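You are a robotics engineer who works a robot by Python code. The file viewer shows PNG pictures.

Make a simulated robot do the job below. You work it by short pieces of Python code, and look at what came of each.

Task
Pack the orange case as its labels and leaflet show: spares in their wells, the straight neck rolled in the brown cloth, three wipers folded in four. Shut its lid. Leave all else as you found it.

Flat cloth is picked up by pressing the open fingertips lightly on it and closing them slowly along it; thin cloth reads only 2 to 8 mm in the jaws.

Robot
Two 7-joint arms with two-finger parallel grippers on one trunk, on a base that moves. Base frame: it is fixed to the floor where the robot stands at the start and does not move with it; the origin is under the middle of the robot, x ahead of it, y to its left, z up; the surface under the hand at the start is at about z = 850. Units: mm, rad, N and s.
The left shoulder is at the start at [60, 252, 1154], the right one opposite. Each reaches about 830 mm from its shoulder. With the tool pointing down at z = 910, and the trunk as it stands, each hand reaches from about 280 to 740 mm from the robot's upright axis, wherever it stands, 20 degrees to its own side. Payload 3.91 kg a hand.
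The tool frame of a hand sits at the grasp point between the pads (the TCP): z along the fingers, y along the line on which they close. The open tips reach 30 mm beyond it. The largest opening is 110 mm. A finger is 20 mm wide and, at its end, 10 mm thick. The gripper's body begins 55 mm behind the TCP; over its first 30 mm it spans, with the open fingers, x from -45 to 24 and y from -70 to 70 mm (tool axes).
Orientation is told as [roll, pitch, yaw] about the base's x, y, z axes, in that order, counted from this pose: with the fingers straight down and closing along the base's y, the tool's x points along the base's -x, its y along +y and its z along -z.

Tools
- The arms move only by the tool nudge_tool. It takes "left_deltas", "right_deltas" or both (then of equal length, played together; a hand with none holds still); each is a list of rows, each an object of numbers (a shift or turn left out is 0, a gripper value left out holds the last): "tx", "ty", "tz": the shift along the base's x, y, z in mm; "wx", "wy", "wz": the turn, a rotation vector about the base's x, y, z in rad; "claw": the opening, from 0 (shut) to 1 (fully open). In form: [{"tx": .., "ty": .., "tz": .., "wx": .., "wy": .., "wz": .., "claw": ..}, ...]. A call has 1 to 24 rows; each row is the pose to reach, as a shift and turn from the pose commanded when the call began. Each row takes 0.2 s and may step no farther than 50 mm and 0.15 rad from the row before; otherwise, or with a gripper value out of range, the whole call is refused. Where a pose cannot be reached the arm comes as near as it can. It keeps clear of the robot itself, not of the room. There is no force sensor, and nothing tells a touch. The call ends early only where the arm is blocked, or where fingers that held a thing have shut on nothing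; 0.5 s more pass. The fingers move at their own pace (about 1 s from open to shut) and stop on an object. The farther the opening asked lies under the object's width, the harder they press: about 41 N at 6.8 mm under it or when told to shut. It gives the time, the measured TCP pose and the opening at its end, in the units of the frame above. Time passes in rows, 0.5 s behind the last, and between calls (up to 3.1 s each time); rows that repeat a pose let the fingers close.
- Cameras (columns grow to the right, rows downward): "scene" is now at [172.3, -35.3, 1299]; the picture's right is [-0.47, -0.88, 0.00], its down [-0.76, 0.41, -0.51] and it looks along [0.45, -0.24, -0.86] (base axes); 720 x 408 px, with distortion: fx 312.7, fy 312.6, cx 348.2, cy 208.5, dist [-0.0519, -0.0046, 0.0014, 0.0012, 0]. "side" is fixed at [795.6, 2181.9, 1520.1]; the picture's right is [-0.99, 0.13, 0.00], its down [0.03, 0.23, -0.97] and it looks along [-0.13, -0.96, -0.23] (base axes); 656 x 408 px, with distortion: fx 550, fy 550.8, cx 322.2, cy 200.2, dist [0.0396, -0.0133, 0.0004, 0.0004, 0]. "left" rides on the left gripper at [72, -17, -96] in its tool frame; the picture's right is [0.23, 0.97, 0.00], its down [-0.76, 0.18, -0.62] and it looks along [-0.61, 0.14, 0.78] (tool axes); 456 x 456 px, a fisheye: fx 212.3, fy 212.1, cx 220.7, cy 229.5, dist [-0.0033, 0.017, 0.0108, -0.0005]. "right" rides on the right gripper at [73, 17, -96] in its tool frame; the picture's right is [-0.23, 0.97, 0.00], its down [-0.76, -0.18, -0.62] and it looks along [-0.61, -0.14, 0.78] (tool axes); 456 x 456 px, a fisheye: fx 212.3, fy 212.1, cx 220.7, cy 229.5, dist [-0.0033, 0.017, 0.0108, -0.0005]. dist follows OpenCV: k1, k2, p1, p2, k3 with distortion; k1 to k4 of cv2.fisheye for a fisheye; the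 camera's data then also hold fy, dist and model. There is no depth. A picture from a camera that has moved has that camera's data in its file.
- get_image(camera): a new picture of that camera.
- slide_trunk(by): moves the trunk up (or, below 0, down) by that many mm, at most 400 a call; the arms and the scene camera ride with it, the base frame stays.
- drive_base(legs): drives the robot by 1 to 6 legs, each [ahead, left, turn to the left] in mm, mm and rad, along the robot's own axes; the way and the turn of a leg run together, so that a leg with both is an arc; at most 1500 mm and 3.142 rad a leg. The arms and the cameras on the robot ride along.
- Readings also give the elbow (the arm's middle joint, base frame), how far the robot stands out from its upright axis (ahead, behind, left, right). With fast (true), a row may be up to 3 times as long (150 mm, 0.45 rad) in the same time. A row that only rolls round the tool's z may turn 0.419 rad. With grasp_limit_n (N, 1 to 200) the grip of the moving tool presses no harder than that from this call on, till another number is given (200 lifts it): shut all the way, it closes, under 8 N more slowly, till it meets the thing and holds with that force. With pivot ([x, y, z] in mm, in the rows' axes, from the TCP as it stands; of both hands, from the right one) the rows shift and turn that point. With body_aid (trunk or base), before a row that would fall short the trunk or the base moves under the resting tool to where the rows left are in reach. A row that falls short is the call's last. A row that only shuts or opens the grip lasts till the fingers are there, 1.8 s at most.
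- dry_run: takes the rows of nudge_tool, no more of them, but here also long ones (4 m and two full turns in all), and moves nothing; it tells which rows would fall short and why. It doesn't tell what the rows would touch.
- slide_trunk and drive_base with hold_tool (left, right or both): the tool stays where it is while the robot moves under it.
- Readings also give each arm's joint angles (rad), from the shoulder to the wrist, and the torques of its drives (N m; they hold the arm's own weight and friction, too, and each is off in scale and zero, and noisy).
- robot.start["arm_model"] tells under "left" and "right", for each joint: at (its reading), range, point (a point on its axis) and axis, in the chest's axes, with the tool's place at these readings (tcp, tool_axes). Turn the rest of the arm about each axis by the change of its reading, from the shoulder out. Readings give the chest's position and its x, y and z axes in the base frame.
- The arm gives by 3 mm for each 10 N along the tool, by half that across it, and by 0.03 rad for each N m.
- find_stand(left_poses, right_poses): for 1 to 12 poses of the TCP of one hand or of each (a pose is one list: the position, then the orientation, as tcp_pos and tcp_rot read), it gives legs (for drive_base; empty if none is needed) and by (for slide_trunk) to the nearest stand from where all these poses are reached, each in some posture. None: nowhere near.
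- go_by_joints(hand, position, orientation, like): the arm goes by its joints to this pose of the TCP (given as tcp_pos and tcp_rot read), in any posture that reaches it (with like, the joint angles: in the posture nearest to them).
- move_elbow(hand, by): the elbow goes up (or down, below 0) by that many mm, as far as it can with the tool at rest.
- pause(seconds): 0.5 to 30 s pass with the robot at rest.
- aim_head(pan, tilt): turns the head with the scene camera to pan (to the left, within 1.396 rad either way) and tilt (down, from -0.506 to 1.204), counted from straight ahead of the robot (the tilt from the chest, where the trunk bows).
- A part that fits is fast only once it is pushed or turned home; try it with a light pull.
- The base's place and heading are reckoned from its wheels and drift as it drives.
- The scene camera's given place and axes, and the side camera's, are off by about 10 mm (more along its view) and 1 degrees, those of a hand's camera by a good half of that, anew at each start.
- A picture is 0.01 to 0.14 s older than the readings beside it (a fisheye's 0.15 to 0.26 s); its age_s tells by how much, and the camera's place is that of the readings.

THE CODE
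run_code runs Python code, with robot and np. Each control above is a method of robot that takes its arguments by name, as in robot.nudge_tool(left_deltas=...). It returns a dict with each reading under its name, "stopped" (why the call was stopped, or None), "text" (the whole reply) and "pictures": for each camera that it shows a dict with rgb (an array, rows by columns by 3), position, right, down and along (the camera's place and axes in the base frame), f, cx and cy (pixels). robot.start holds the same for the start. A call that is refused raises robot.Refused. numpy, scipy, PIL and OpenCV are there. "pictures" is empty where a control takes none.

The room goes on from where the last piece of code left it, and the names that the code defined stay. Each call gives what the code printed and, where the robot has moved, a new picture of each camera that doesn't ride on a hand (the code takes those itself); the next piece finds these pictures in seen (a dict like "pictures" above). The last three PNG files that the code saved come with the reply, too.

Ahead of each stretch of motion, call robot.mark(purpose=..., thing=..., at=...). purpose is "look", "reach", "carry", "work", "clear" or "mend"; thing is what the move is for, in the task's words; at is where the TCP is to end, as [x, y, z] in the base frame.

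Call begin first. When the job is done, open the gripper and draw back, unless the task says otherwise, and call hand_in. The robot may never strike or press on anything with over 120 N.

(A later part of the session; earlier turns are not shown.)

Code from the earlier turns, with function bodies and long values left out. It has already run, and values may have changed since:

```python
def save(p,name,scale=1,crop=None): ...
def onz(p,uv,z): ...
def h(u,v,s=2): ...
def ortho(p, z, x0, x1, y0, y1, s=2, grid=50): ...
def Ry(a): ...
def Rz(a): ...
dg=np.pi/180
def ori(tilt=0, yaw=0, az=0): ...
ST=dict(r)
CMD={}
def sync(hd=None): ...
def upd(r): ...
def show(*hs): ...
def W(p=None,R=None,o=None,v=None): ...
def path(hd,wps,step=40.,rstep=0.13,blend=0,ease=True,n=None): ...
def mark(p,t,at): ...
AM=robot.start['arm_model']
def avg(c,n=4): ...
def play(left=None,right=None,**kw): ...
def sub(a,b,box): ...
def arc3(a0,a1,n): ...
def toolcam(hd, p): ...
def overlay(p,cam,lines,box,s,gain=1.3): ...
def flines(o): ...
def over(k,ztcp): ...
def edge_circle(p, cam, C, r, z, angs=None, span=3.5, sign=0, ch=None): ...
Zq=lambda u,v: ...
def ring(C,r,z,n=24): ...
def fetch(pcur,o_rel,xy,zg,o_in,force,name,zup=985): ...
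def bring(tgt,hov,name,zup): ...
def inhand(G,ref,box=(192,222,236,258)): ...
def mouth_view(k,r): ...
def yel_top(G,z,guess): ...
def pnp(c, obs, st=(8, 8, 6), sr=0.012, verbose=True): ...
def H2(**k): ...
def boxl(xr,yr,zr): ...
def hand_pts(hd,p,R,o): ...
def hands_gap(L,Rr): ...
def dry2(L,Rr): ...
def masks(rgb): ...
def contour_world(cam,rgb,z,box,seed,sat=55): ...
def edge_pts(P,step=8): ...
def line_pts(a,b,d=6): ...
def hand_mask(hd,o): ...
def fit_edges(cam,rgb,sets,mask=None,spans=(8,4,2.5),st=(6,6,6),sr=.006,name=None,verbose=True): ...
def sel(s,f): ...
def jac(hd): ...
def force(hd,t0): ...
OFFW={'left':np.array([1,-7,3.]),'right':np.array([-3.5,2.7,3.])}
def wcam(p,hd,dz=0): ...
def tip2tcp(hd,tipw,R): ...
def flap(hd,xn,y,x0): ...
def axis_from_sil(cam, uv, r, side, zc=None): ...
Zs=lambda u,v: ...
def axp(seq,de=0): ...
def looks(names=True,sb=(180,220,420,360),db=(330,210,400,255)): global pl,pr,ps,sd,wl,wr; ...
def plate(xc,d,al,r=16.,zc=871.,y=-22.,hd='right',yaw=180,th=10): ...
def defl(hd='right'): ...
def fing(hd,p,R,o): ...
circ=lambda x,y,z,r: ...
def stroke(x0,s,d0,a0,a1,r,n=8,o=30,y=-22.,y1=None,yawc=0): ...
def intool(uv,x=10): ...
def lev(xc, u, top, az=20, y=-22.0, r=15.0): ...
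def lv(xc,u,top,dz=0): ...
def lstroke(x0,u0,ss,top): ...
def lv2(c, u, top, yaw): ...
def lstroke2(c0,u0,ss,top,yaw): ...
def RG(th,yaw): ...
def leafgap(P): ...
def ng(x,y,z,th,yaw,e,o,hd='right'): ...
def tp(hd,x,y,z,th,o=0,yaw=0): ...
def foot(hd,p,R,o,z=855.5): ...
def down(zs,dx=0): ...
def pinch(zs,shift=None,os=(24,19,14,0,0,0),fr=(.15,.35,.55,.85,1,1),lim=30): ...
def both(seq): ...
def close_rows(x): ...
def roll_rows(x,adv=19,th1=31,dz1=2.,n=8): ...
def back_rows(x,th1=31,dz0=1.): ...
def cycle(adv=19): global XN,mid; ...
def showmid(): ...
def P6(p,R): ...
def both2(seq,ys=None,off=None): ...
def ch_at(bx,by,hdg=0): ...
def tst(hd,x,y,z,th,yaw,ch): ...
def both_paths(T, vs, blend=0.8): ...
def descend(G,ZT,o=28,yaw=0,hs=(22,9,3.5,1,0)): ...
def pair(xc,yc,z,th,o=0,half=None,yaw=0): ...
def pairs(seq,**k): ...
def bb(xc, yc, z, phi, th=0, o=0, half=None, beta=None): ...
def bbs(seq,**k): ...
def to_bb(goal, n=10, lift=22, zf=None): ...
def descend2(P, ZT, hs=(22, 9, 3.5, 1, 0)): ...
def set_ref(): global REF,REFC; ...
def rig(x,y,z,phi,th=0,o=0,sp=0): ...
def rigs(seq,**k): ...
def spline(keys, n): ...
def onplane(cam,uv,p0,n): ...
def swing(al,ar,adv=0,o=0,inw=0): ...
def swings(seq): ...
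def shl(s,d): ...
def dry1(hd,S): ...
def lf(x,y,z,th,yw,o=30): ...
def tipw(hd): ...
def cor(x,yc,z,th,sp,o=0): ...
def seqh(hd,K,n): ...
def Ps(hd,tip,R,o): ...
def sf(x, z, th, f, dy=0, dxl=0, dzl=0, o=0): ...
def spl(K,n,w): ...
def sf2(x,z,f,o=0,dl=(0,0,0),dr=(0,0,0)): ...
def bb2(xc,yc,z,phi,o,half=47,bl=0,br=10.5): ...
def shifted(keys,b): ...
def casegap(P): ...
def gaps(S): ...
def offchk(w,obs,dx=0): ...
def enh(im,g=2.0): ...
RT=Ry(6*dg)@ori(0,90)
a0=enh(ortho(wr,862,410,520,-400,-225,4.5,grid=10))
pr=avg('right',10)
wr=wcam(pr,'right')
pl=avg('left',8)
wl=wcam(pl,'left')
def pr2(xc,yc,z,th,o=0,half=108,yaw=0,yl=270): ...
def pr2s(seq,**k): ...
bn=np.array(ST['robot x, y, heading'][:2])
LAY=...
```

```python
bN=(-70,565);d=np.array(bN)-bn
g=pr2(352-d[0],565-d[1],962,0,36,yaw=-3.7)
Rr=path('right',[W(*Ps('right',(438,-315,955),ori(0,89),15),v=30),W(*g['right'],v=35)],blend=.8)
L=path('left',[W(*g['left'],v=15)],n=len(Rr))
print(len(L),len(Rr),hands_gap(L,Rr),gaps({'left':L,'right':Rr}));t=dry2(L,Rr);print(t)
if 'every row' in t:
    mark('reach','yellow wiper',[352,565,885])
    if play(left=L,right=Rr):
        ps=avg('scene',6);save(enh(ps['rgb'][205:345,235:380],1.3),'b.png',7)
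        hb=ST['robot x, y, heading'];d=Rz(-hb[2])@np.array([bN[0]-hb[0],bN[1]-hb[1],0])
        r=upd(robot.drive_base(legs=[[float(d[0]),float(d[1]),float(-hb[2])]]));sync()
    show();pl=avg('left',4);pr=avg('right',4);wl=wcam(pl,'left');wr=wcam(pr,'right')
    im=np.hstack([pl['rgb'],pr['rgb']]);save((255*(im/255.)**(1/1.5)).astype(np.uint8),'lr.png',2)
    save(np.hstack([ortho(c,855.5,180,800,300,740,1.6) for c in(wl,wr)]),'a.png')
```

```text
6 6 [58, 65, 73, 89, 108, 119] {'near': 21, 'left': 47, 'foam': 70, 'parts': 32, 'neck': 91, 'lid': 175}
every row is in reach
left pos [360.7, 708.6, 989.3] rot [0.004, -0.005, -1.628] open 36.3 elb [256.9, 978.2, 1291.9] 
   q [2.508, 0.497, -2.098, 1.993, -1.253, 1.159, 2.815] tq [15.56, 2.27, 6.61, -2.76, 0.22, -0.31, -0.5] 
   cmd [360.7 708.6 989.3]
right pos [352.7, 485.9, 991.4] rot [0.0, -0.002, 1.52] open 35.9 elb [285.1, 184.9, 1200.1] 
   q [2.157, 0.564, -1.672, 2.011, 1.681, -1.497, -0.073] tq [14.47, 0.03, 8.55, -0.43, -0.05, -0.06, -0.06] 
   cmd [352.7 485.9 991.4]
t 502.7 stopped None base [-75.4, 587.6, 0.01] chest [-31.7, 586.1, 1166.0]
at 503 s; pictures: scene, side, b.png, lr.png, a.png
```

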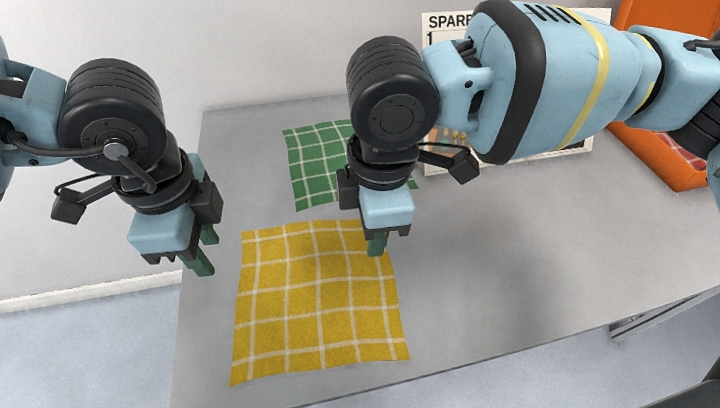

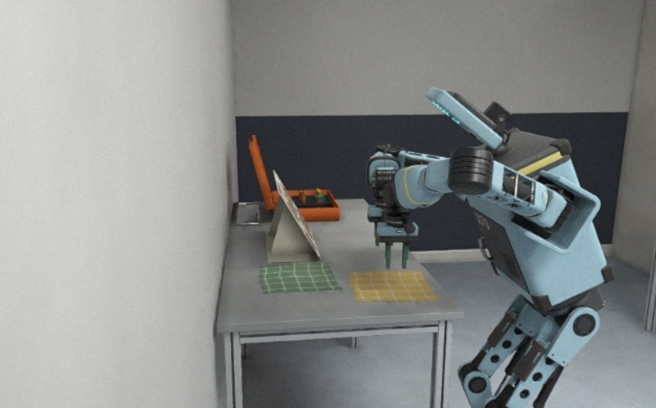

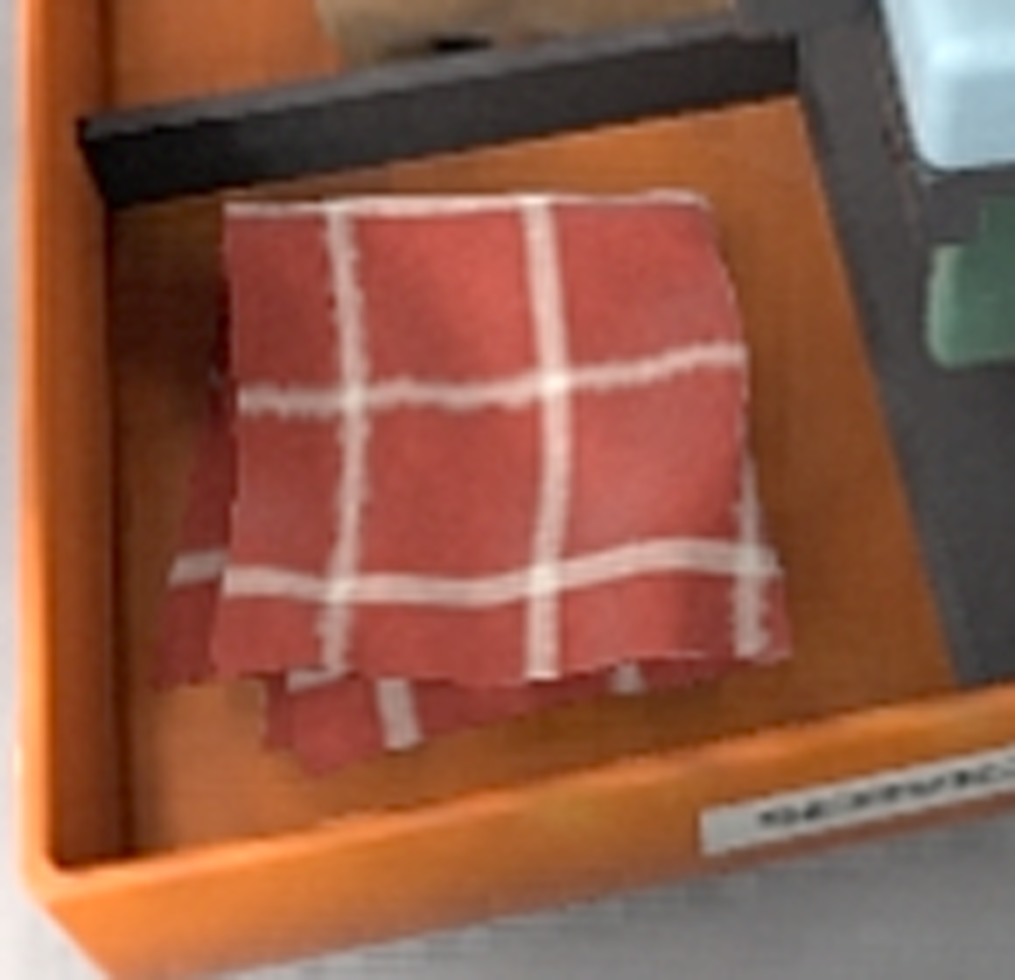

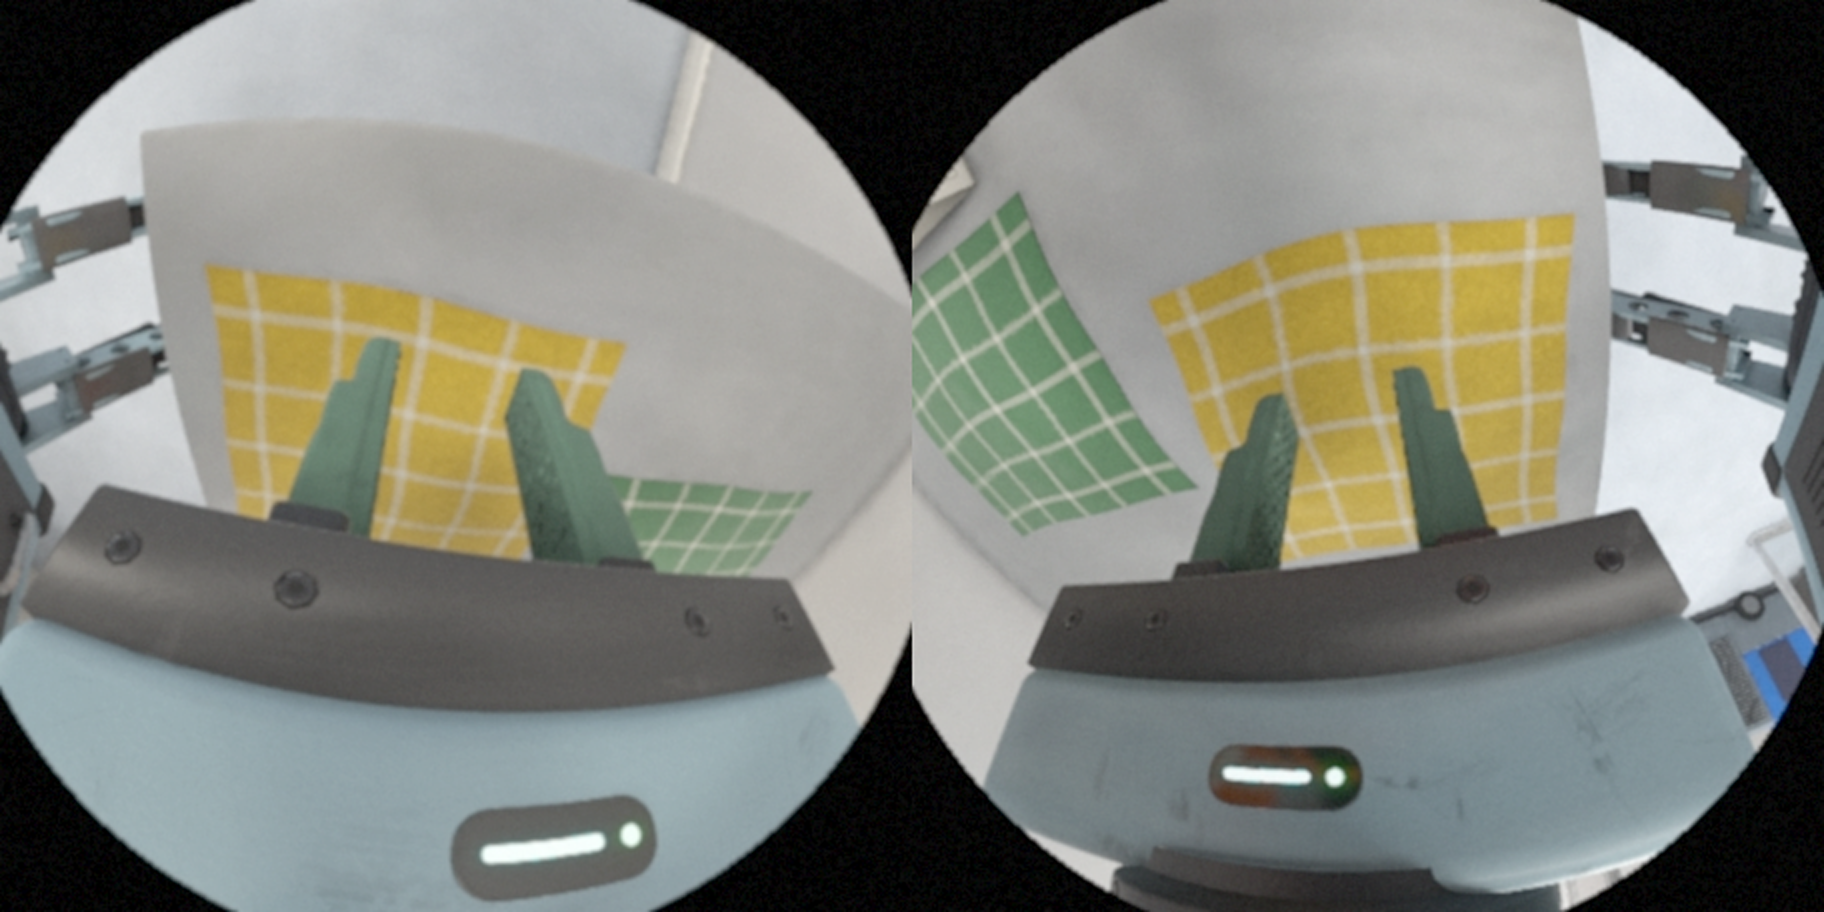

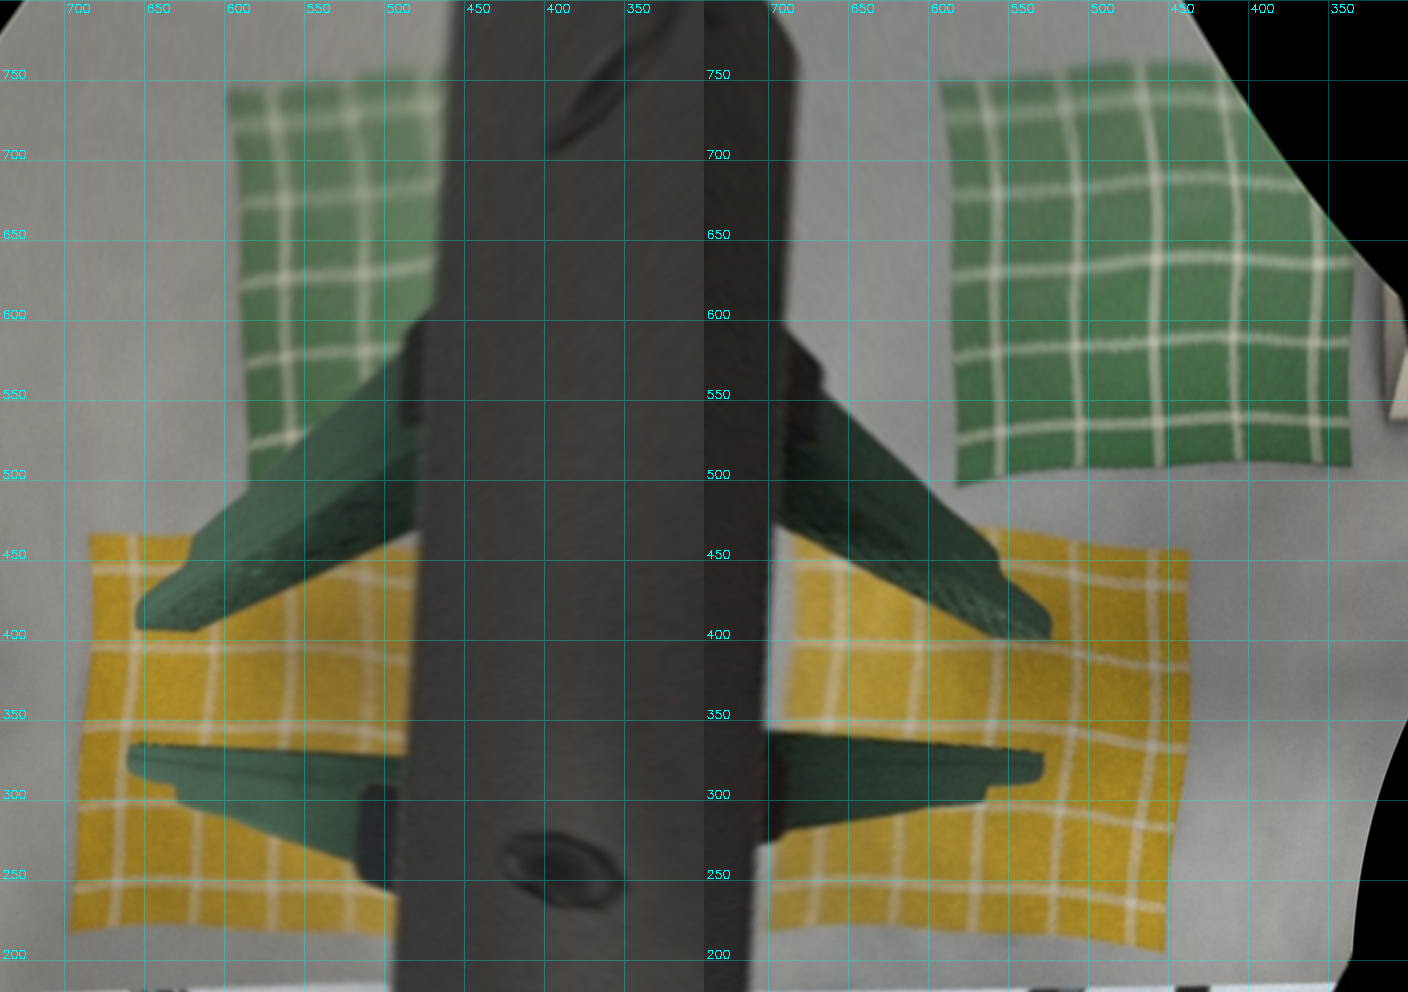

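```python
dO=np.array([12.5,-4.5,0])
for hd in OFFW: OFFW[hd]=OFFW[hd]+dO
wl=wcam(pl,'left');wr=wcam(pr,'right')
for nm,w,dx,P in(('L',wl,0,dict(NL=(206,265),mL=(427,297),FL=(627,342),x1=(425,347))),('R',wr,912,dict(NR=(1574,214),mR=(1349,229),FR=(1149,300),x5=(1356,268)))):
    for k,(u,v) in P.items(): print(nm,k,onz(w,h(u-dx,v),855.5).round(1))
PL,PR=np.array([355,666.5]),np.array([345,451.5]);c=(PL+PR)/2;HF=np.linalg.norm(PL-PR)/2
g=pr2(c[0],c[1],880,0,36,half=HF,yaw=-2.7)
S=both_paths({hd:[g[hd]] for hd in g},[26]);print(len(S['left']),dry2(S['left'],S['right']))
play(**S)
pl=avg('left',4);pr=avg('right',4);wl=wcam(pl,'left');wr=wcam(pr,'right');defl('left');defl('right')
save(np.hstack([ortho(wl,855.5,200,500,570,720,3.5,grid=25),ortho(wr,855.5,200,500,400,550,3.5,grid=25)]),'a.png')
print(tipw('left'),tipw('right'))
```

```text
L NL [230.7 692.1 855.5]
L mL [358.4 683.9 855.5]
L FL [478.8 681.5 855.5]
L x1 [361.7 654.  855.5]
R NR [217.7 448.7 855.5]
R mR [343.9 433.8 855.5]
R FR [468.2 433.2 855.5]
R x5 [346.3 456.1 855.5]
5 every row is in reach
left defl [0.3, 0.1, -0.8] rot [-0.12, -0.11, -0.12]
right defl [0.5, 0.4, 0.0] rot [0.0, 0.0, -0.33]
[355.1 666.5 880. ] [344.9 451.5 880. ]
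at 504 s; pictures: scene, side, a.png
```

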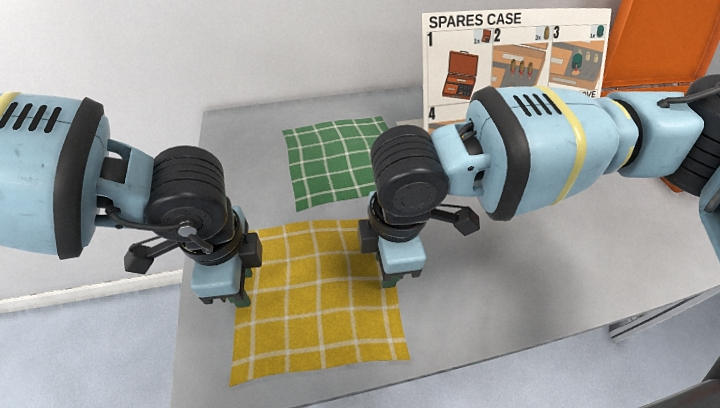

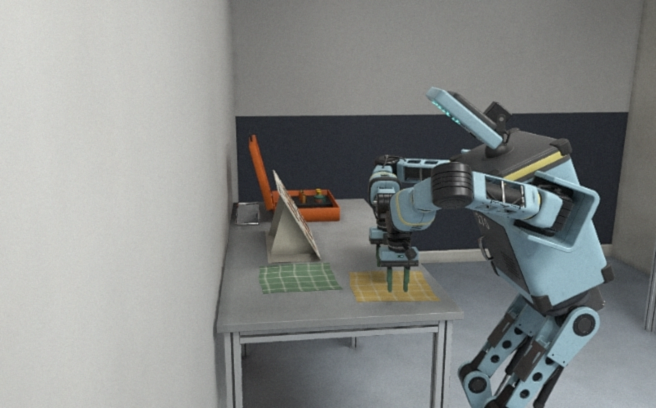

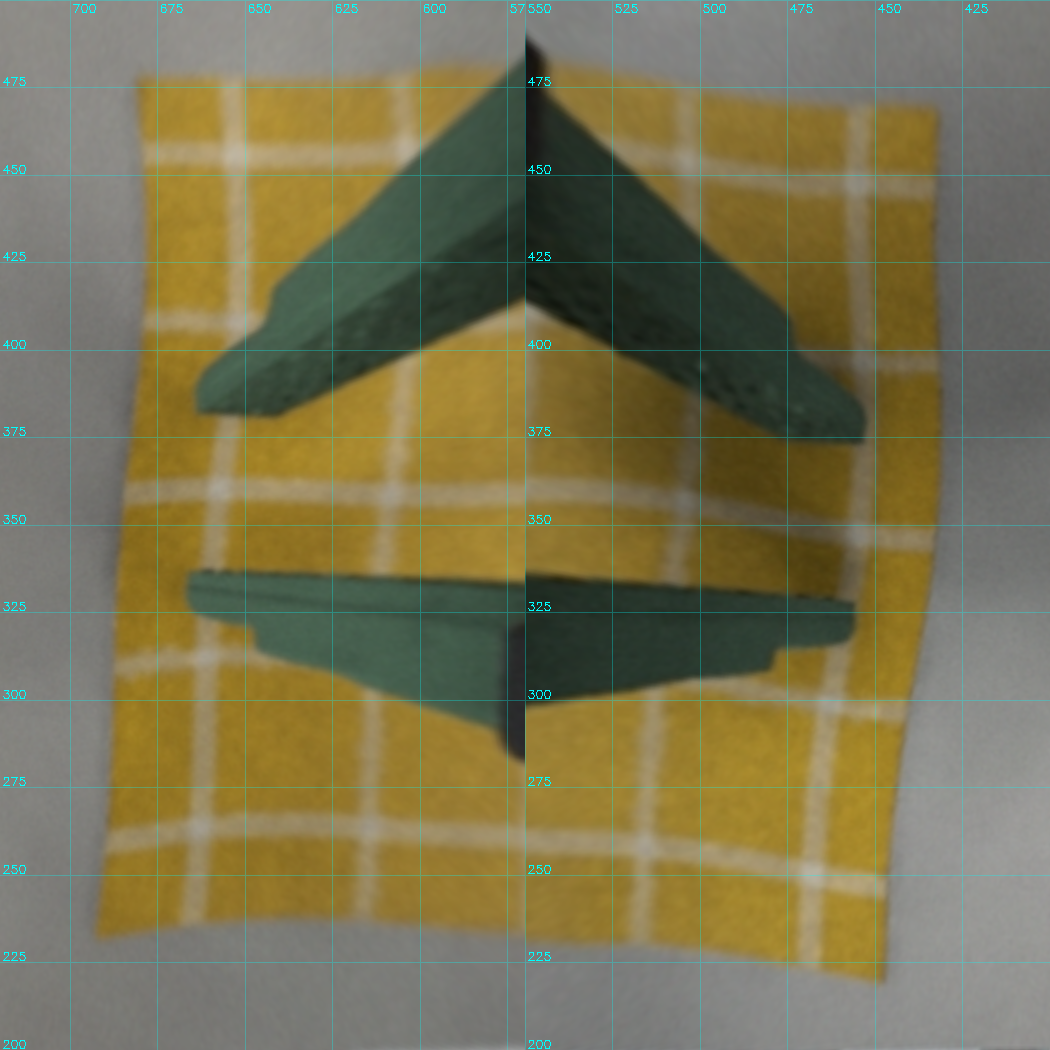

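```python
S=descend2({'left':(356.7,667),'right':(344,451)},{'left':880.0,'right':881.5},hs=(14,5,1.5,0))
play(**S);defl('left');defl('right');show()
```

```text
left defl [0.4, 0.1, 2.6] rot [-0.12, -0.17, -0.0]
right defl [-0.3, 0.7, 2.7] rot [-0.12, -0.11, -0.32]
left pos [349.8, 683.2, 882.6] rot [0.003, -0.002, -1.618] open 36.3 elb [293.2, 939.0, 1236.8] 
   q [2.304, 0.367, -2.196, 1.96, -1.48, 0.995, 2.988] tq [12.94, 2.25, 5.24, -1.52, 0.28, -0.59, -0.46] 
   cmd [349.4 683.1 880. ]
right pos [339.8, 461.0, 884.2] rot [-0.002, 0.002, 1.518] open 35.9 elb [277.9, 167.0, 1144.0] 
   q [1.976, 0.625, -1.812, 2.058, 1.429, -1.356, -0.056] tq [10.83, -0.64, 6.24, 0.53, 0.0, 0.18, -0.08] 
   cmd [340.1 460.3 881.5]
t 505.2 stopped None base [-75.4, 587.8, 0.01] chest [-32.3, 586.6, 1166.6]
at 505 s; pictures: scene, side
```

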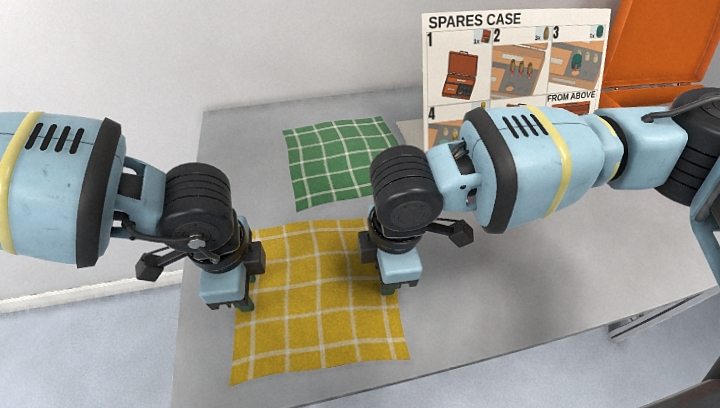

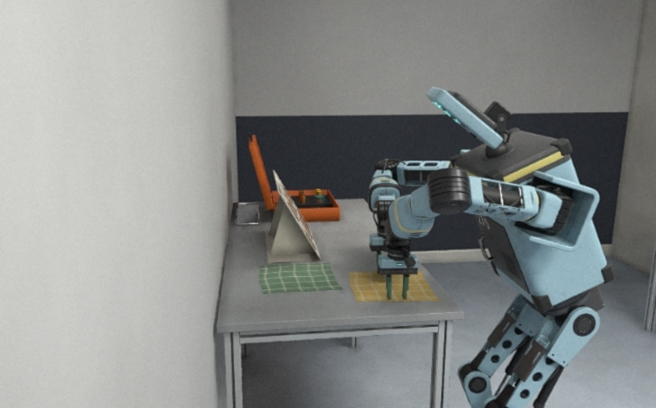

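```python
mark('work','yellow wiper',CMD['left'][0])
t0=ST['clock'] if 'clock' in ST else None
pinch({'left':880.0,'right':881.5},shift=(0,0,-0.4),os=(31,25,19,13,0,0),fr=(.2,.4,.6,.8,1,1))
defl('left');defl('right');show()
pl=avg('left',4);pr=avg('right',4);wl=wcam(pl,'left');wr=wcam(pr,'right')
save(np.hstack([ortho(wl,855.5,200,500,570,720,3,grid=25),ortho(wr,855.5,200,500,400,550,3,grid=25)]),'a.png')
```

```text
left defl [0.0, -0.2, 2.9] rot [0.1, -0.23, -0.18]
right defl [-0.4, 0.9, 3.2] rot [-0.01, -0.17, -0.21]
left pos [349.4, 682.9, 882.5] rot [0.004, 0.002, -1.621] open 2.3 elb [292.9, 935.1, 1240.1] 
   q [2.323, 0.356, -2.211, 1.962, -1.466, 0.983, 2.988] tq [13.23, 3.64, 4.54, -1.76, 0.11, -0.17, -0.45] 
   cmd [349.4 683.1 879.6]
right pos [339.7, 461.2, 884.3] rot [-0.003, 0.0, 1.52] open 2.3 elb [277.9, 166.0, 1142.0] 
   q [1.979, 0.627, -1.806, 2.061, 1.429, -1.36, -0.058] tq [11.6, 0.9, 5.77, 0.7, -0.01, -0.33, -0.11] 
   cmd [340.1 460.3 881.1]
t 508.0 stopped None base [-75.4, 587.7, 0.01] chest [-32.1, 586.4, 1165.2]
at 508 s; pictures: scene, side, a.png
```

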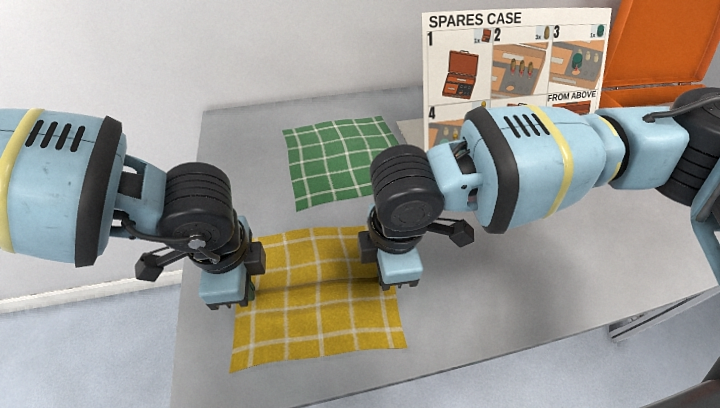

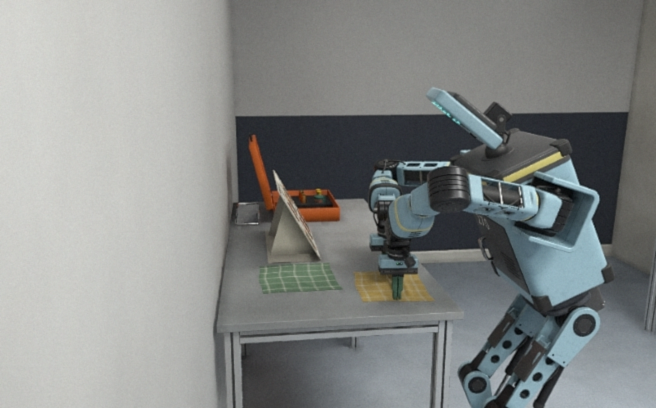

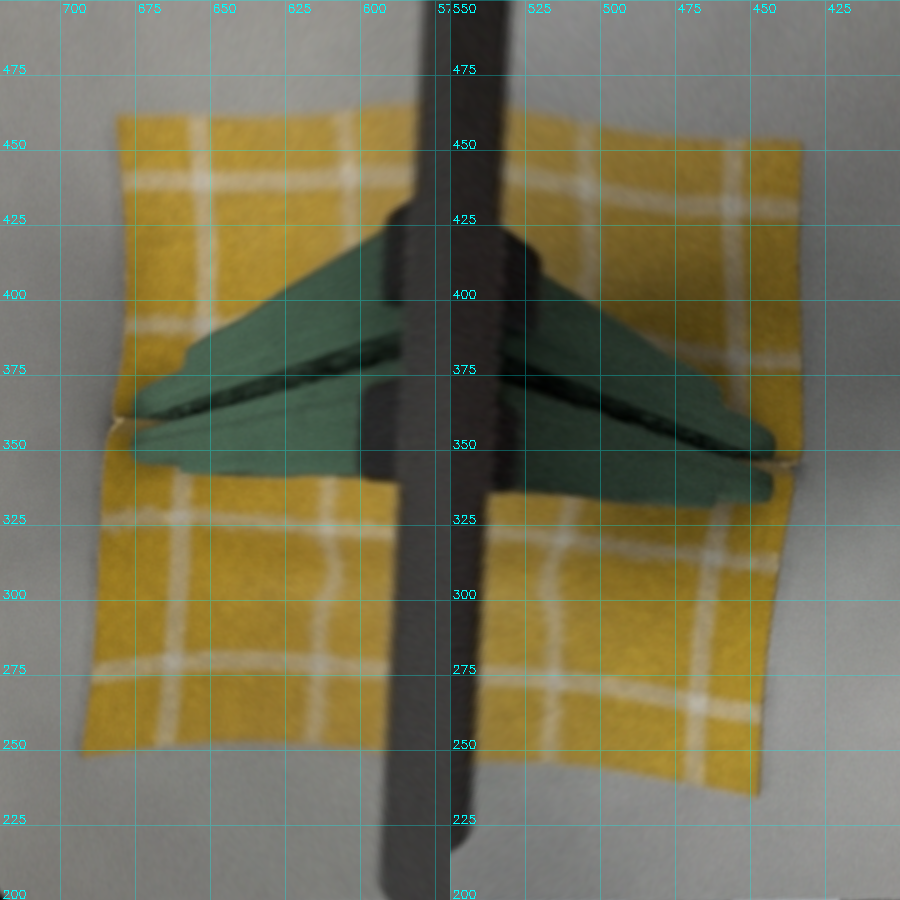

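```python
tl,tr=tipw('left'),tipw('right');c=(tl+tr)/2;d=tl-tr;HF=np.hypot(*d[:2])/2;YW=np.degrees(np.arctan2(-d[0],d[1]));print(c,HF,YW)
def pr3(xc,yc,z,th,o=0,half=None,yaw=None,yl=270):
    # places follow the line between the pinches, attitudes keep their own yaw
    half=HF if half is None else half;out={}
    for hd,s,yw in(('left',1,yl),('right',-1,90)):
        R=Rz(YA*dg)@Ry(th*dg)@ori(0,yw)
        out[hd]=Ps(hd,(xc-s*half*np.sin(YW*dg),yc+s*half*np.cos(YW*dg),z),R,o)
    return out
def pr3s(seq,**k):
    L=[pr3(*a,**k) for a in seq];return {hd:[l[hd] for l in L] for hd in('left','right')}
YA=-2.7
up=[(c[0],c[1],z,th) for z,th in((858,0),(866,0),(880,0),(900,1),(922,2),(944,4))]+[(c[0]-2,c[1],963,6),(c[0]-6,c[1],977,8),(c[0]-10,c[1],983,9)]
S=pr3s(up);t=dry2(S['left'],S['right']);print(t)
if 'every row' in t:
    play(**S);defl('left');defl('right');show();looks(sb=(180,180,440,400),db=(350,230,450,310))
```

```text
[350.4 559.  852.5] 108.18651718213319 -3.3649056988601176
every row is in reach
left defl [-0.2, 0.3, -0.5] rot [-0.01, -0.12, -0.18]
right defl [0.1, 0.1, 0.1] rot [0.11, -0.01, -0.1]
left pos [343.9, 683.2, 1009.1] rot [-0.155, 0.0, -1.621] open 2.3 elb [268.1, 957.0, 1288.2] 
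   q [2.477, 0.433, -2.012, 1.901, -1.068, 1.286, 2.775] tq [15.57, 4.26, 7.25, -2.88, 0.32, -0.3, -0.33] 
   cmd [ 344.1  682.9 1009.6]
right pos [334.9, 460.2, 1011.4] rot [0.157, -0.002, 1.522] open 2.3 elb [273.0, 163.7, 1203.1] 
   q [2.171, 0.639, -1.637, 2.0, 1.862, -1.569, -0.159] tq [14.35, -0.71, 8.52, -0.9, 0.11, -0.3, -0.08] 
   cmd [ 334.8  460.1 1011.3]
t 510.8 stopped None base [-75.4, 587.7, 0.01] chest [-31.1, 586.4, 1165.5]
at 512 s; pictures: scene, side, lr.png, s.png, sd.png
```

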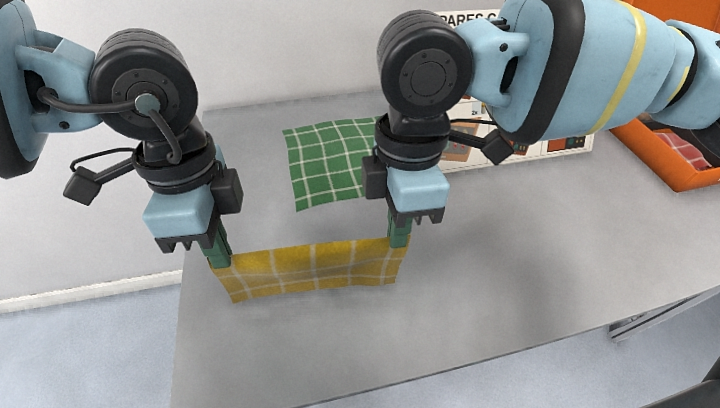

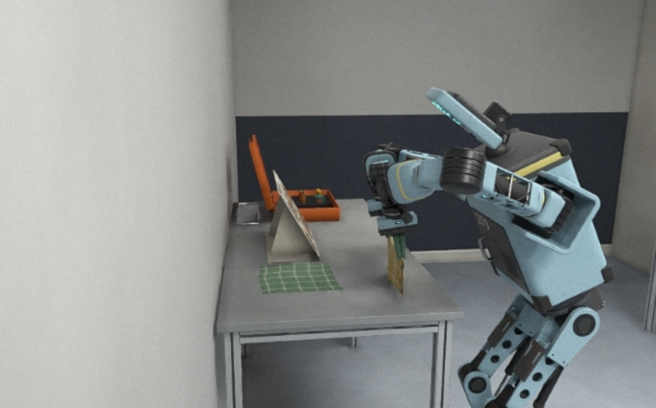

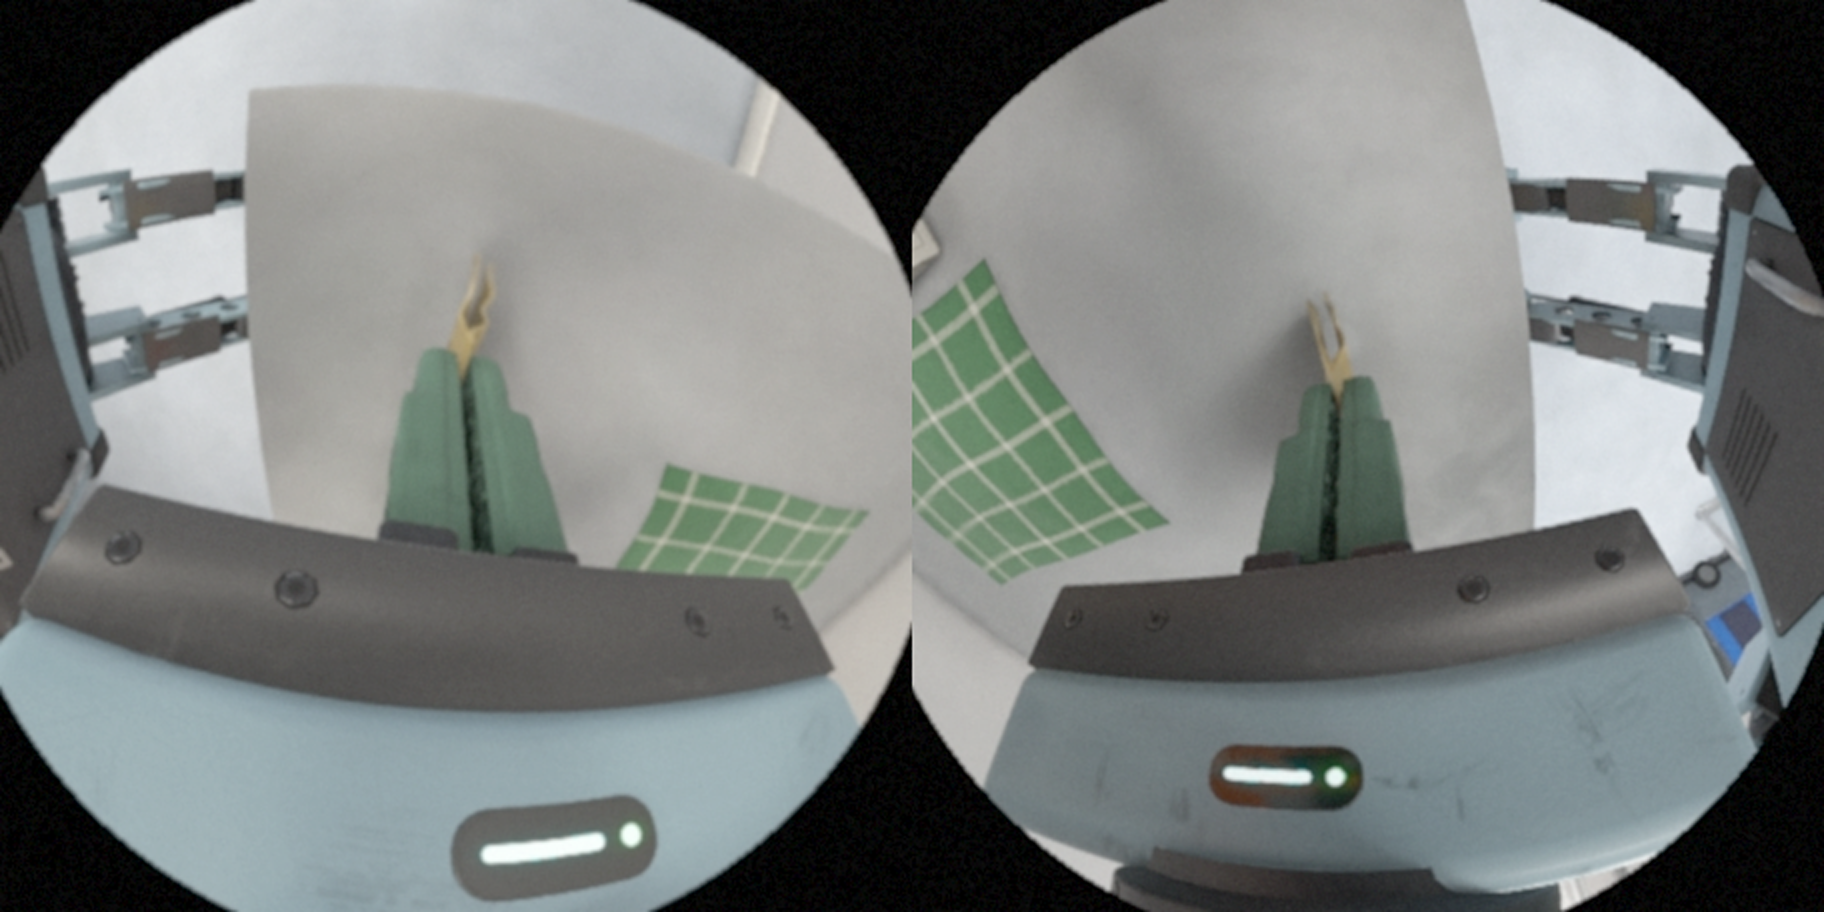

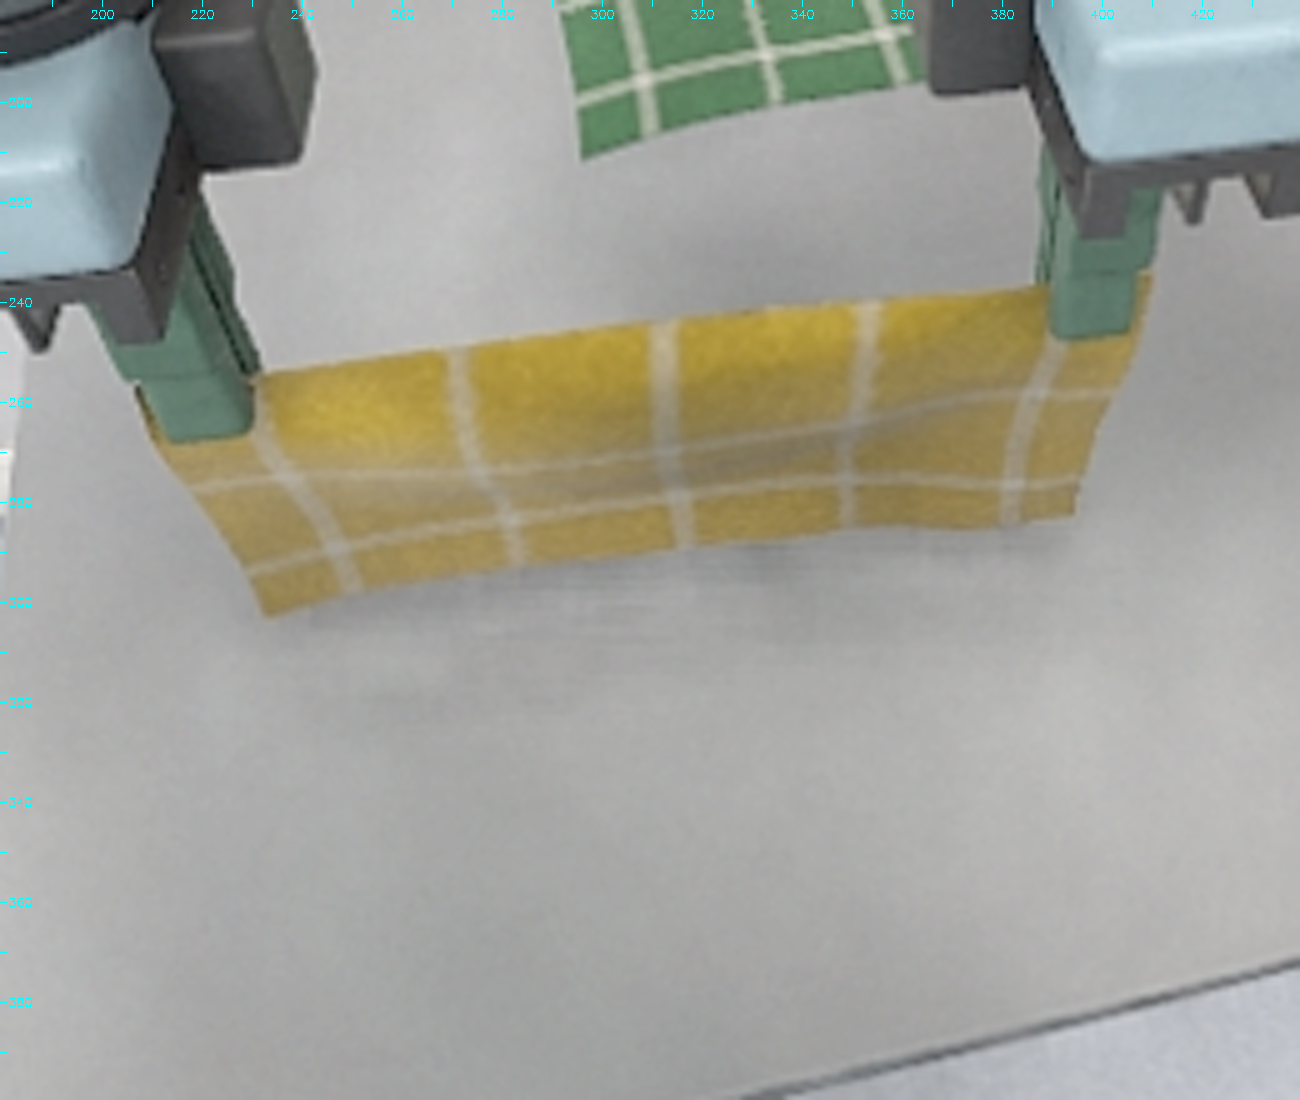

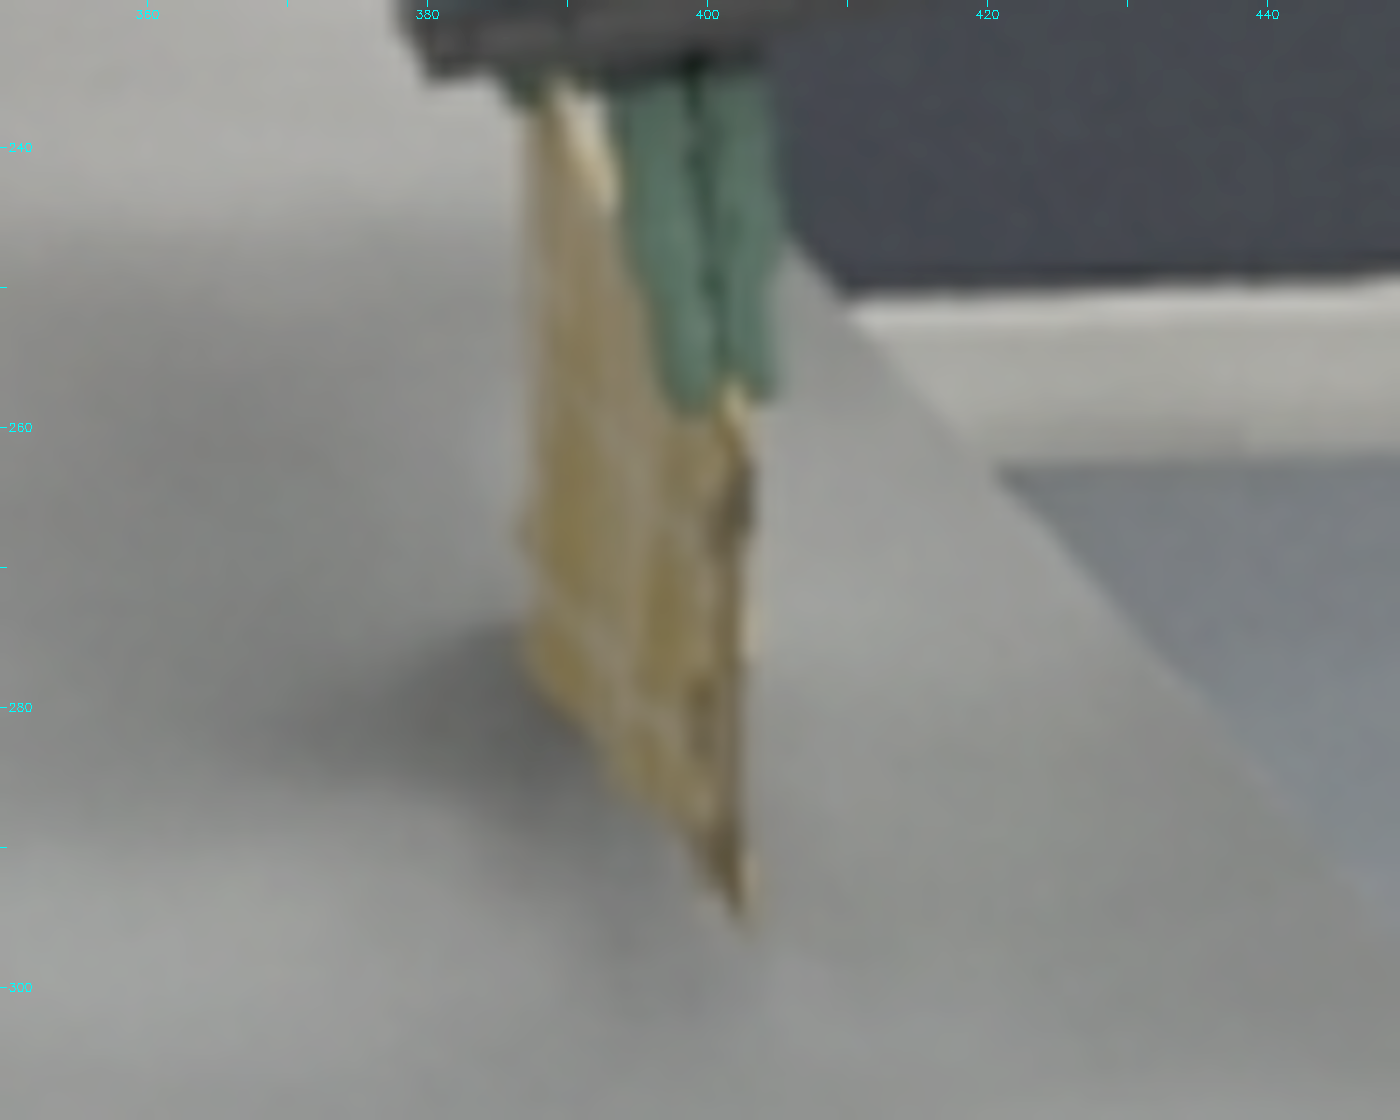

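```python
y=c[1]
S=pr3s([(x,y,z,th) for x,z,th in [(343,976,10),(352,967,12),(367,957,14),(384,944,16),(401,929,18),(418,914,20),(434,900,22),(449,887,24),(462,877,25),(472,870,25),(478,868,25)]])
S2=pr3s([(478,y,870,25,22),(481,y,877,25,28),(486,y,890,23,30),(488,y,905,20,34)])
t=dry2(S['left']+S2['left'],S['right']+S2['right']);print(t,min(leafgap(hand_pts('right',a[0]+OFFW['right'],a[1],a[2])) for a in S['right']+S2['right']))
if 'every row' in t:
    play(**S);mark('clear','yellow wiper',S2['left'][-1][0]);play(**S2);looks(sb=(200,170,440,340),db=(330,250,430,310))
    save(np.hstack([ortho(w,856.5,330,540,410,710,3,grid=25) for w in(wl,wr)]),'a.png')
```

```text
every row is in reach 999
at 516 s; pictures: scene, side, s.png, sd.png, a.png
```

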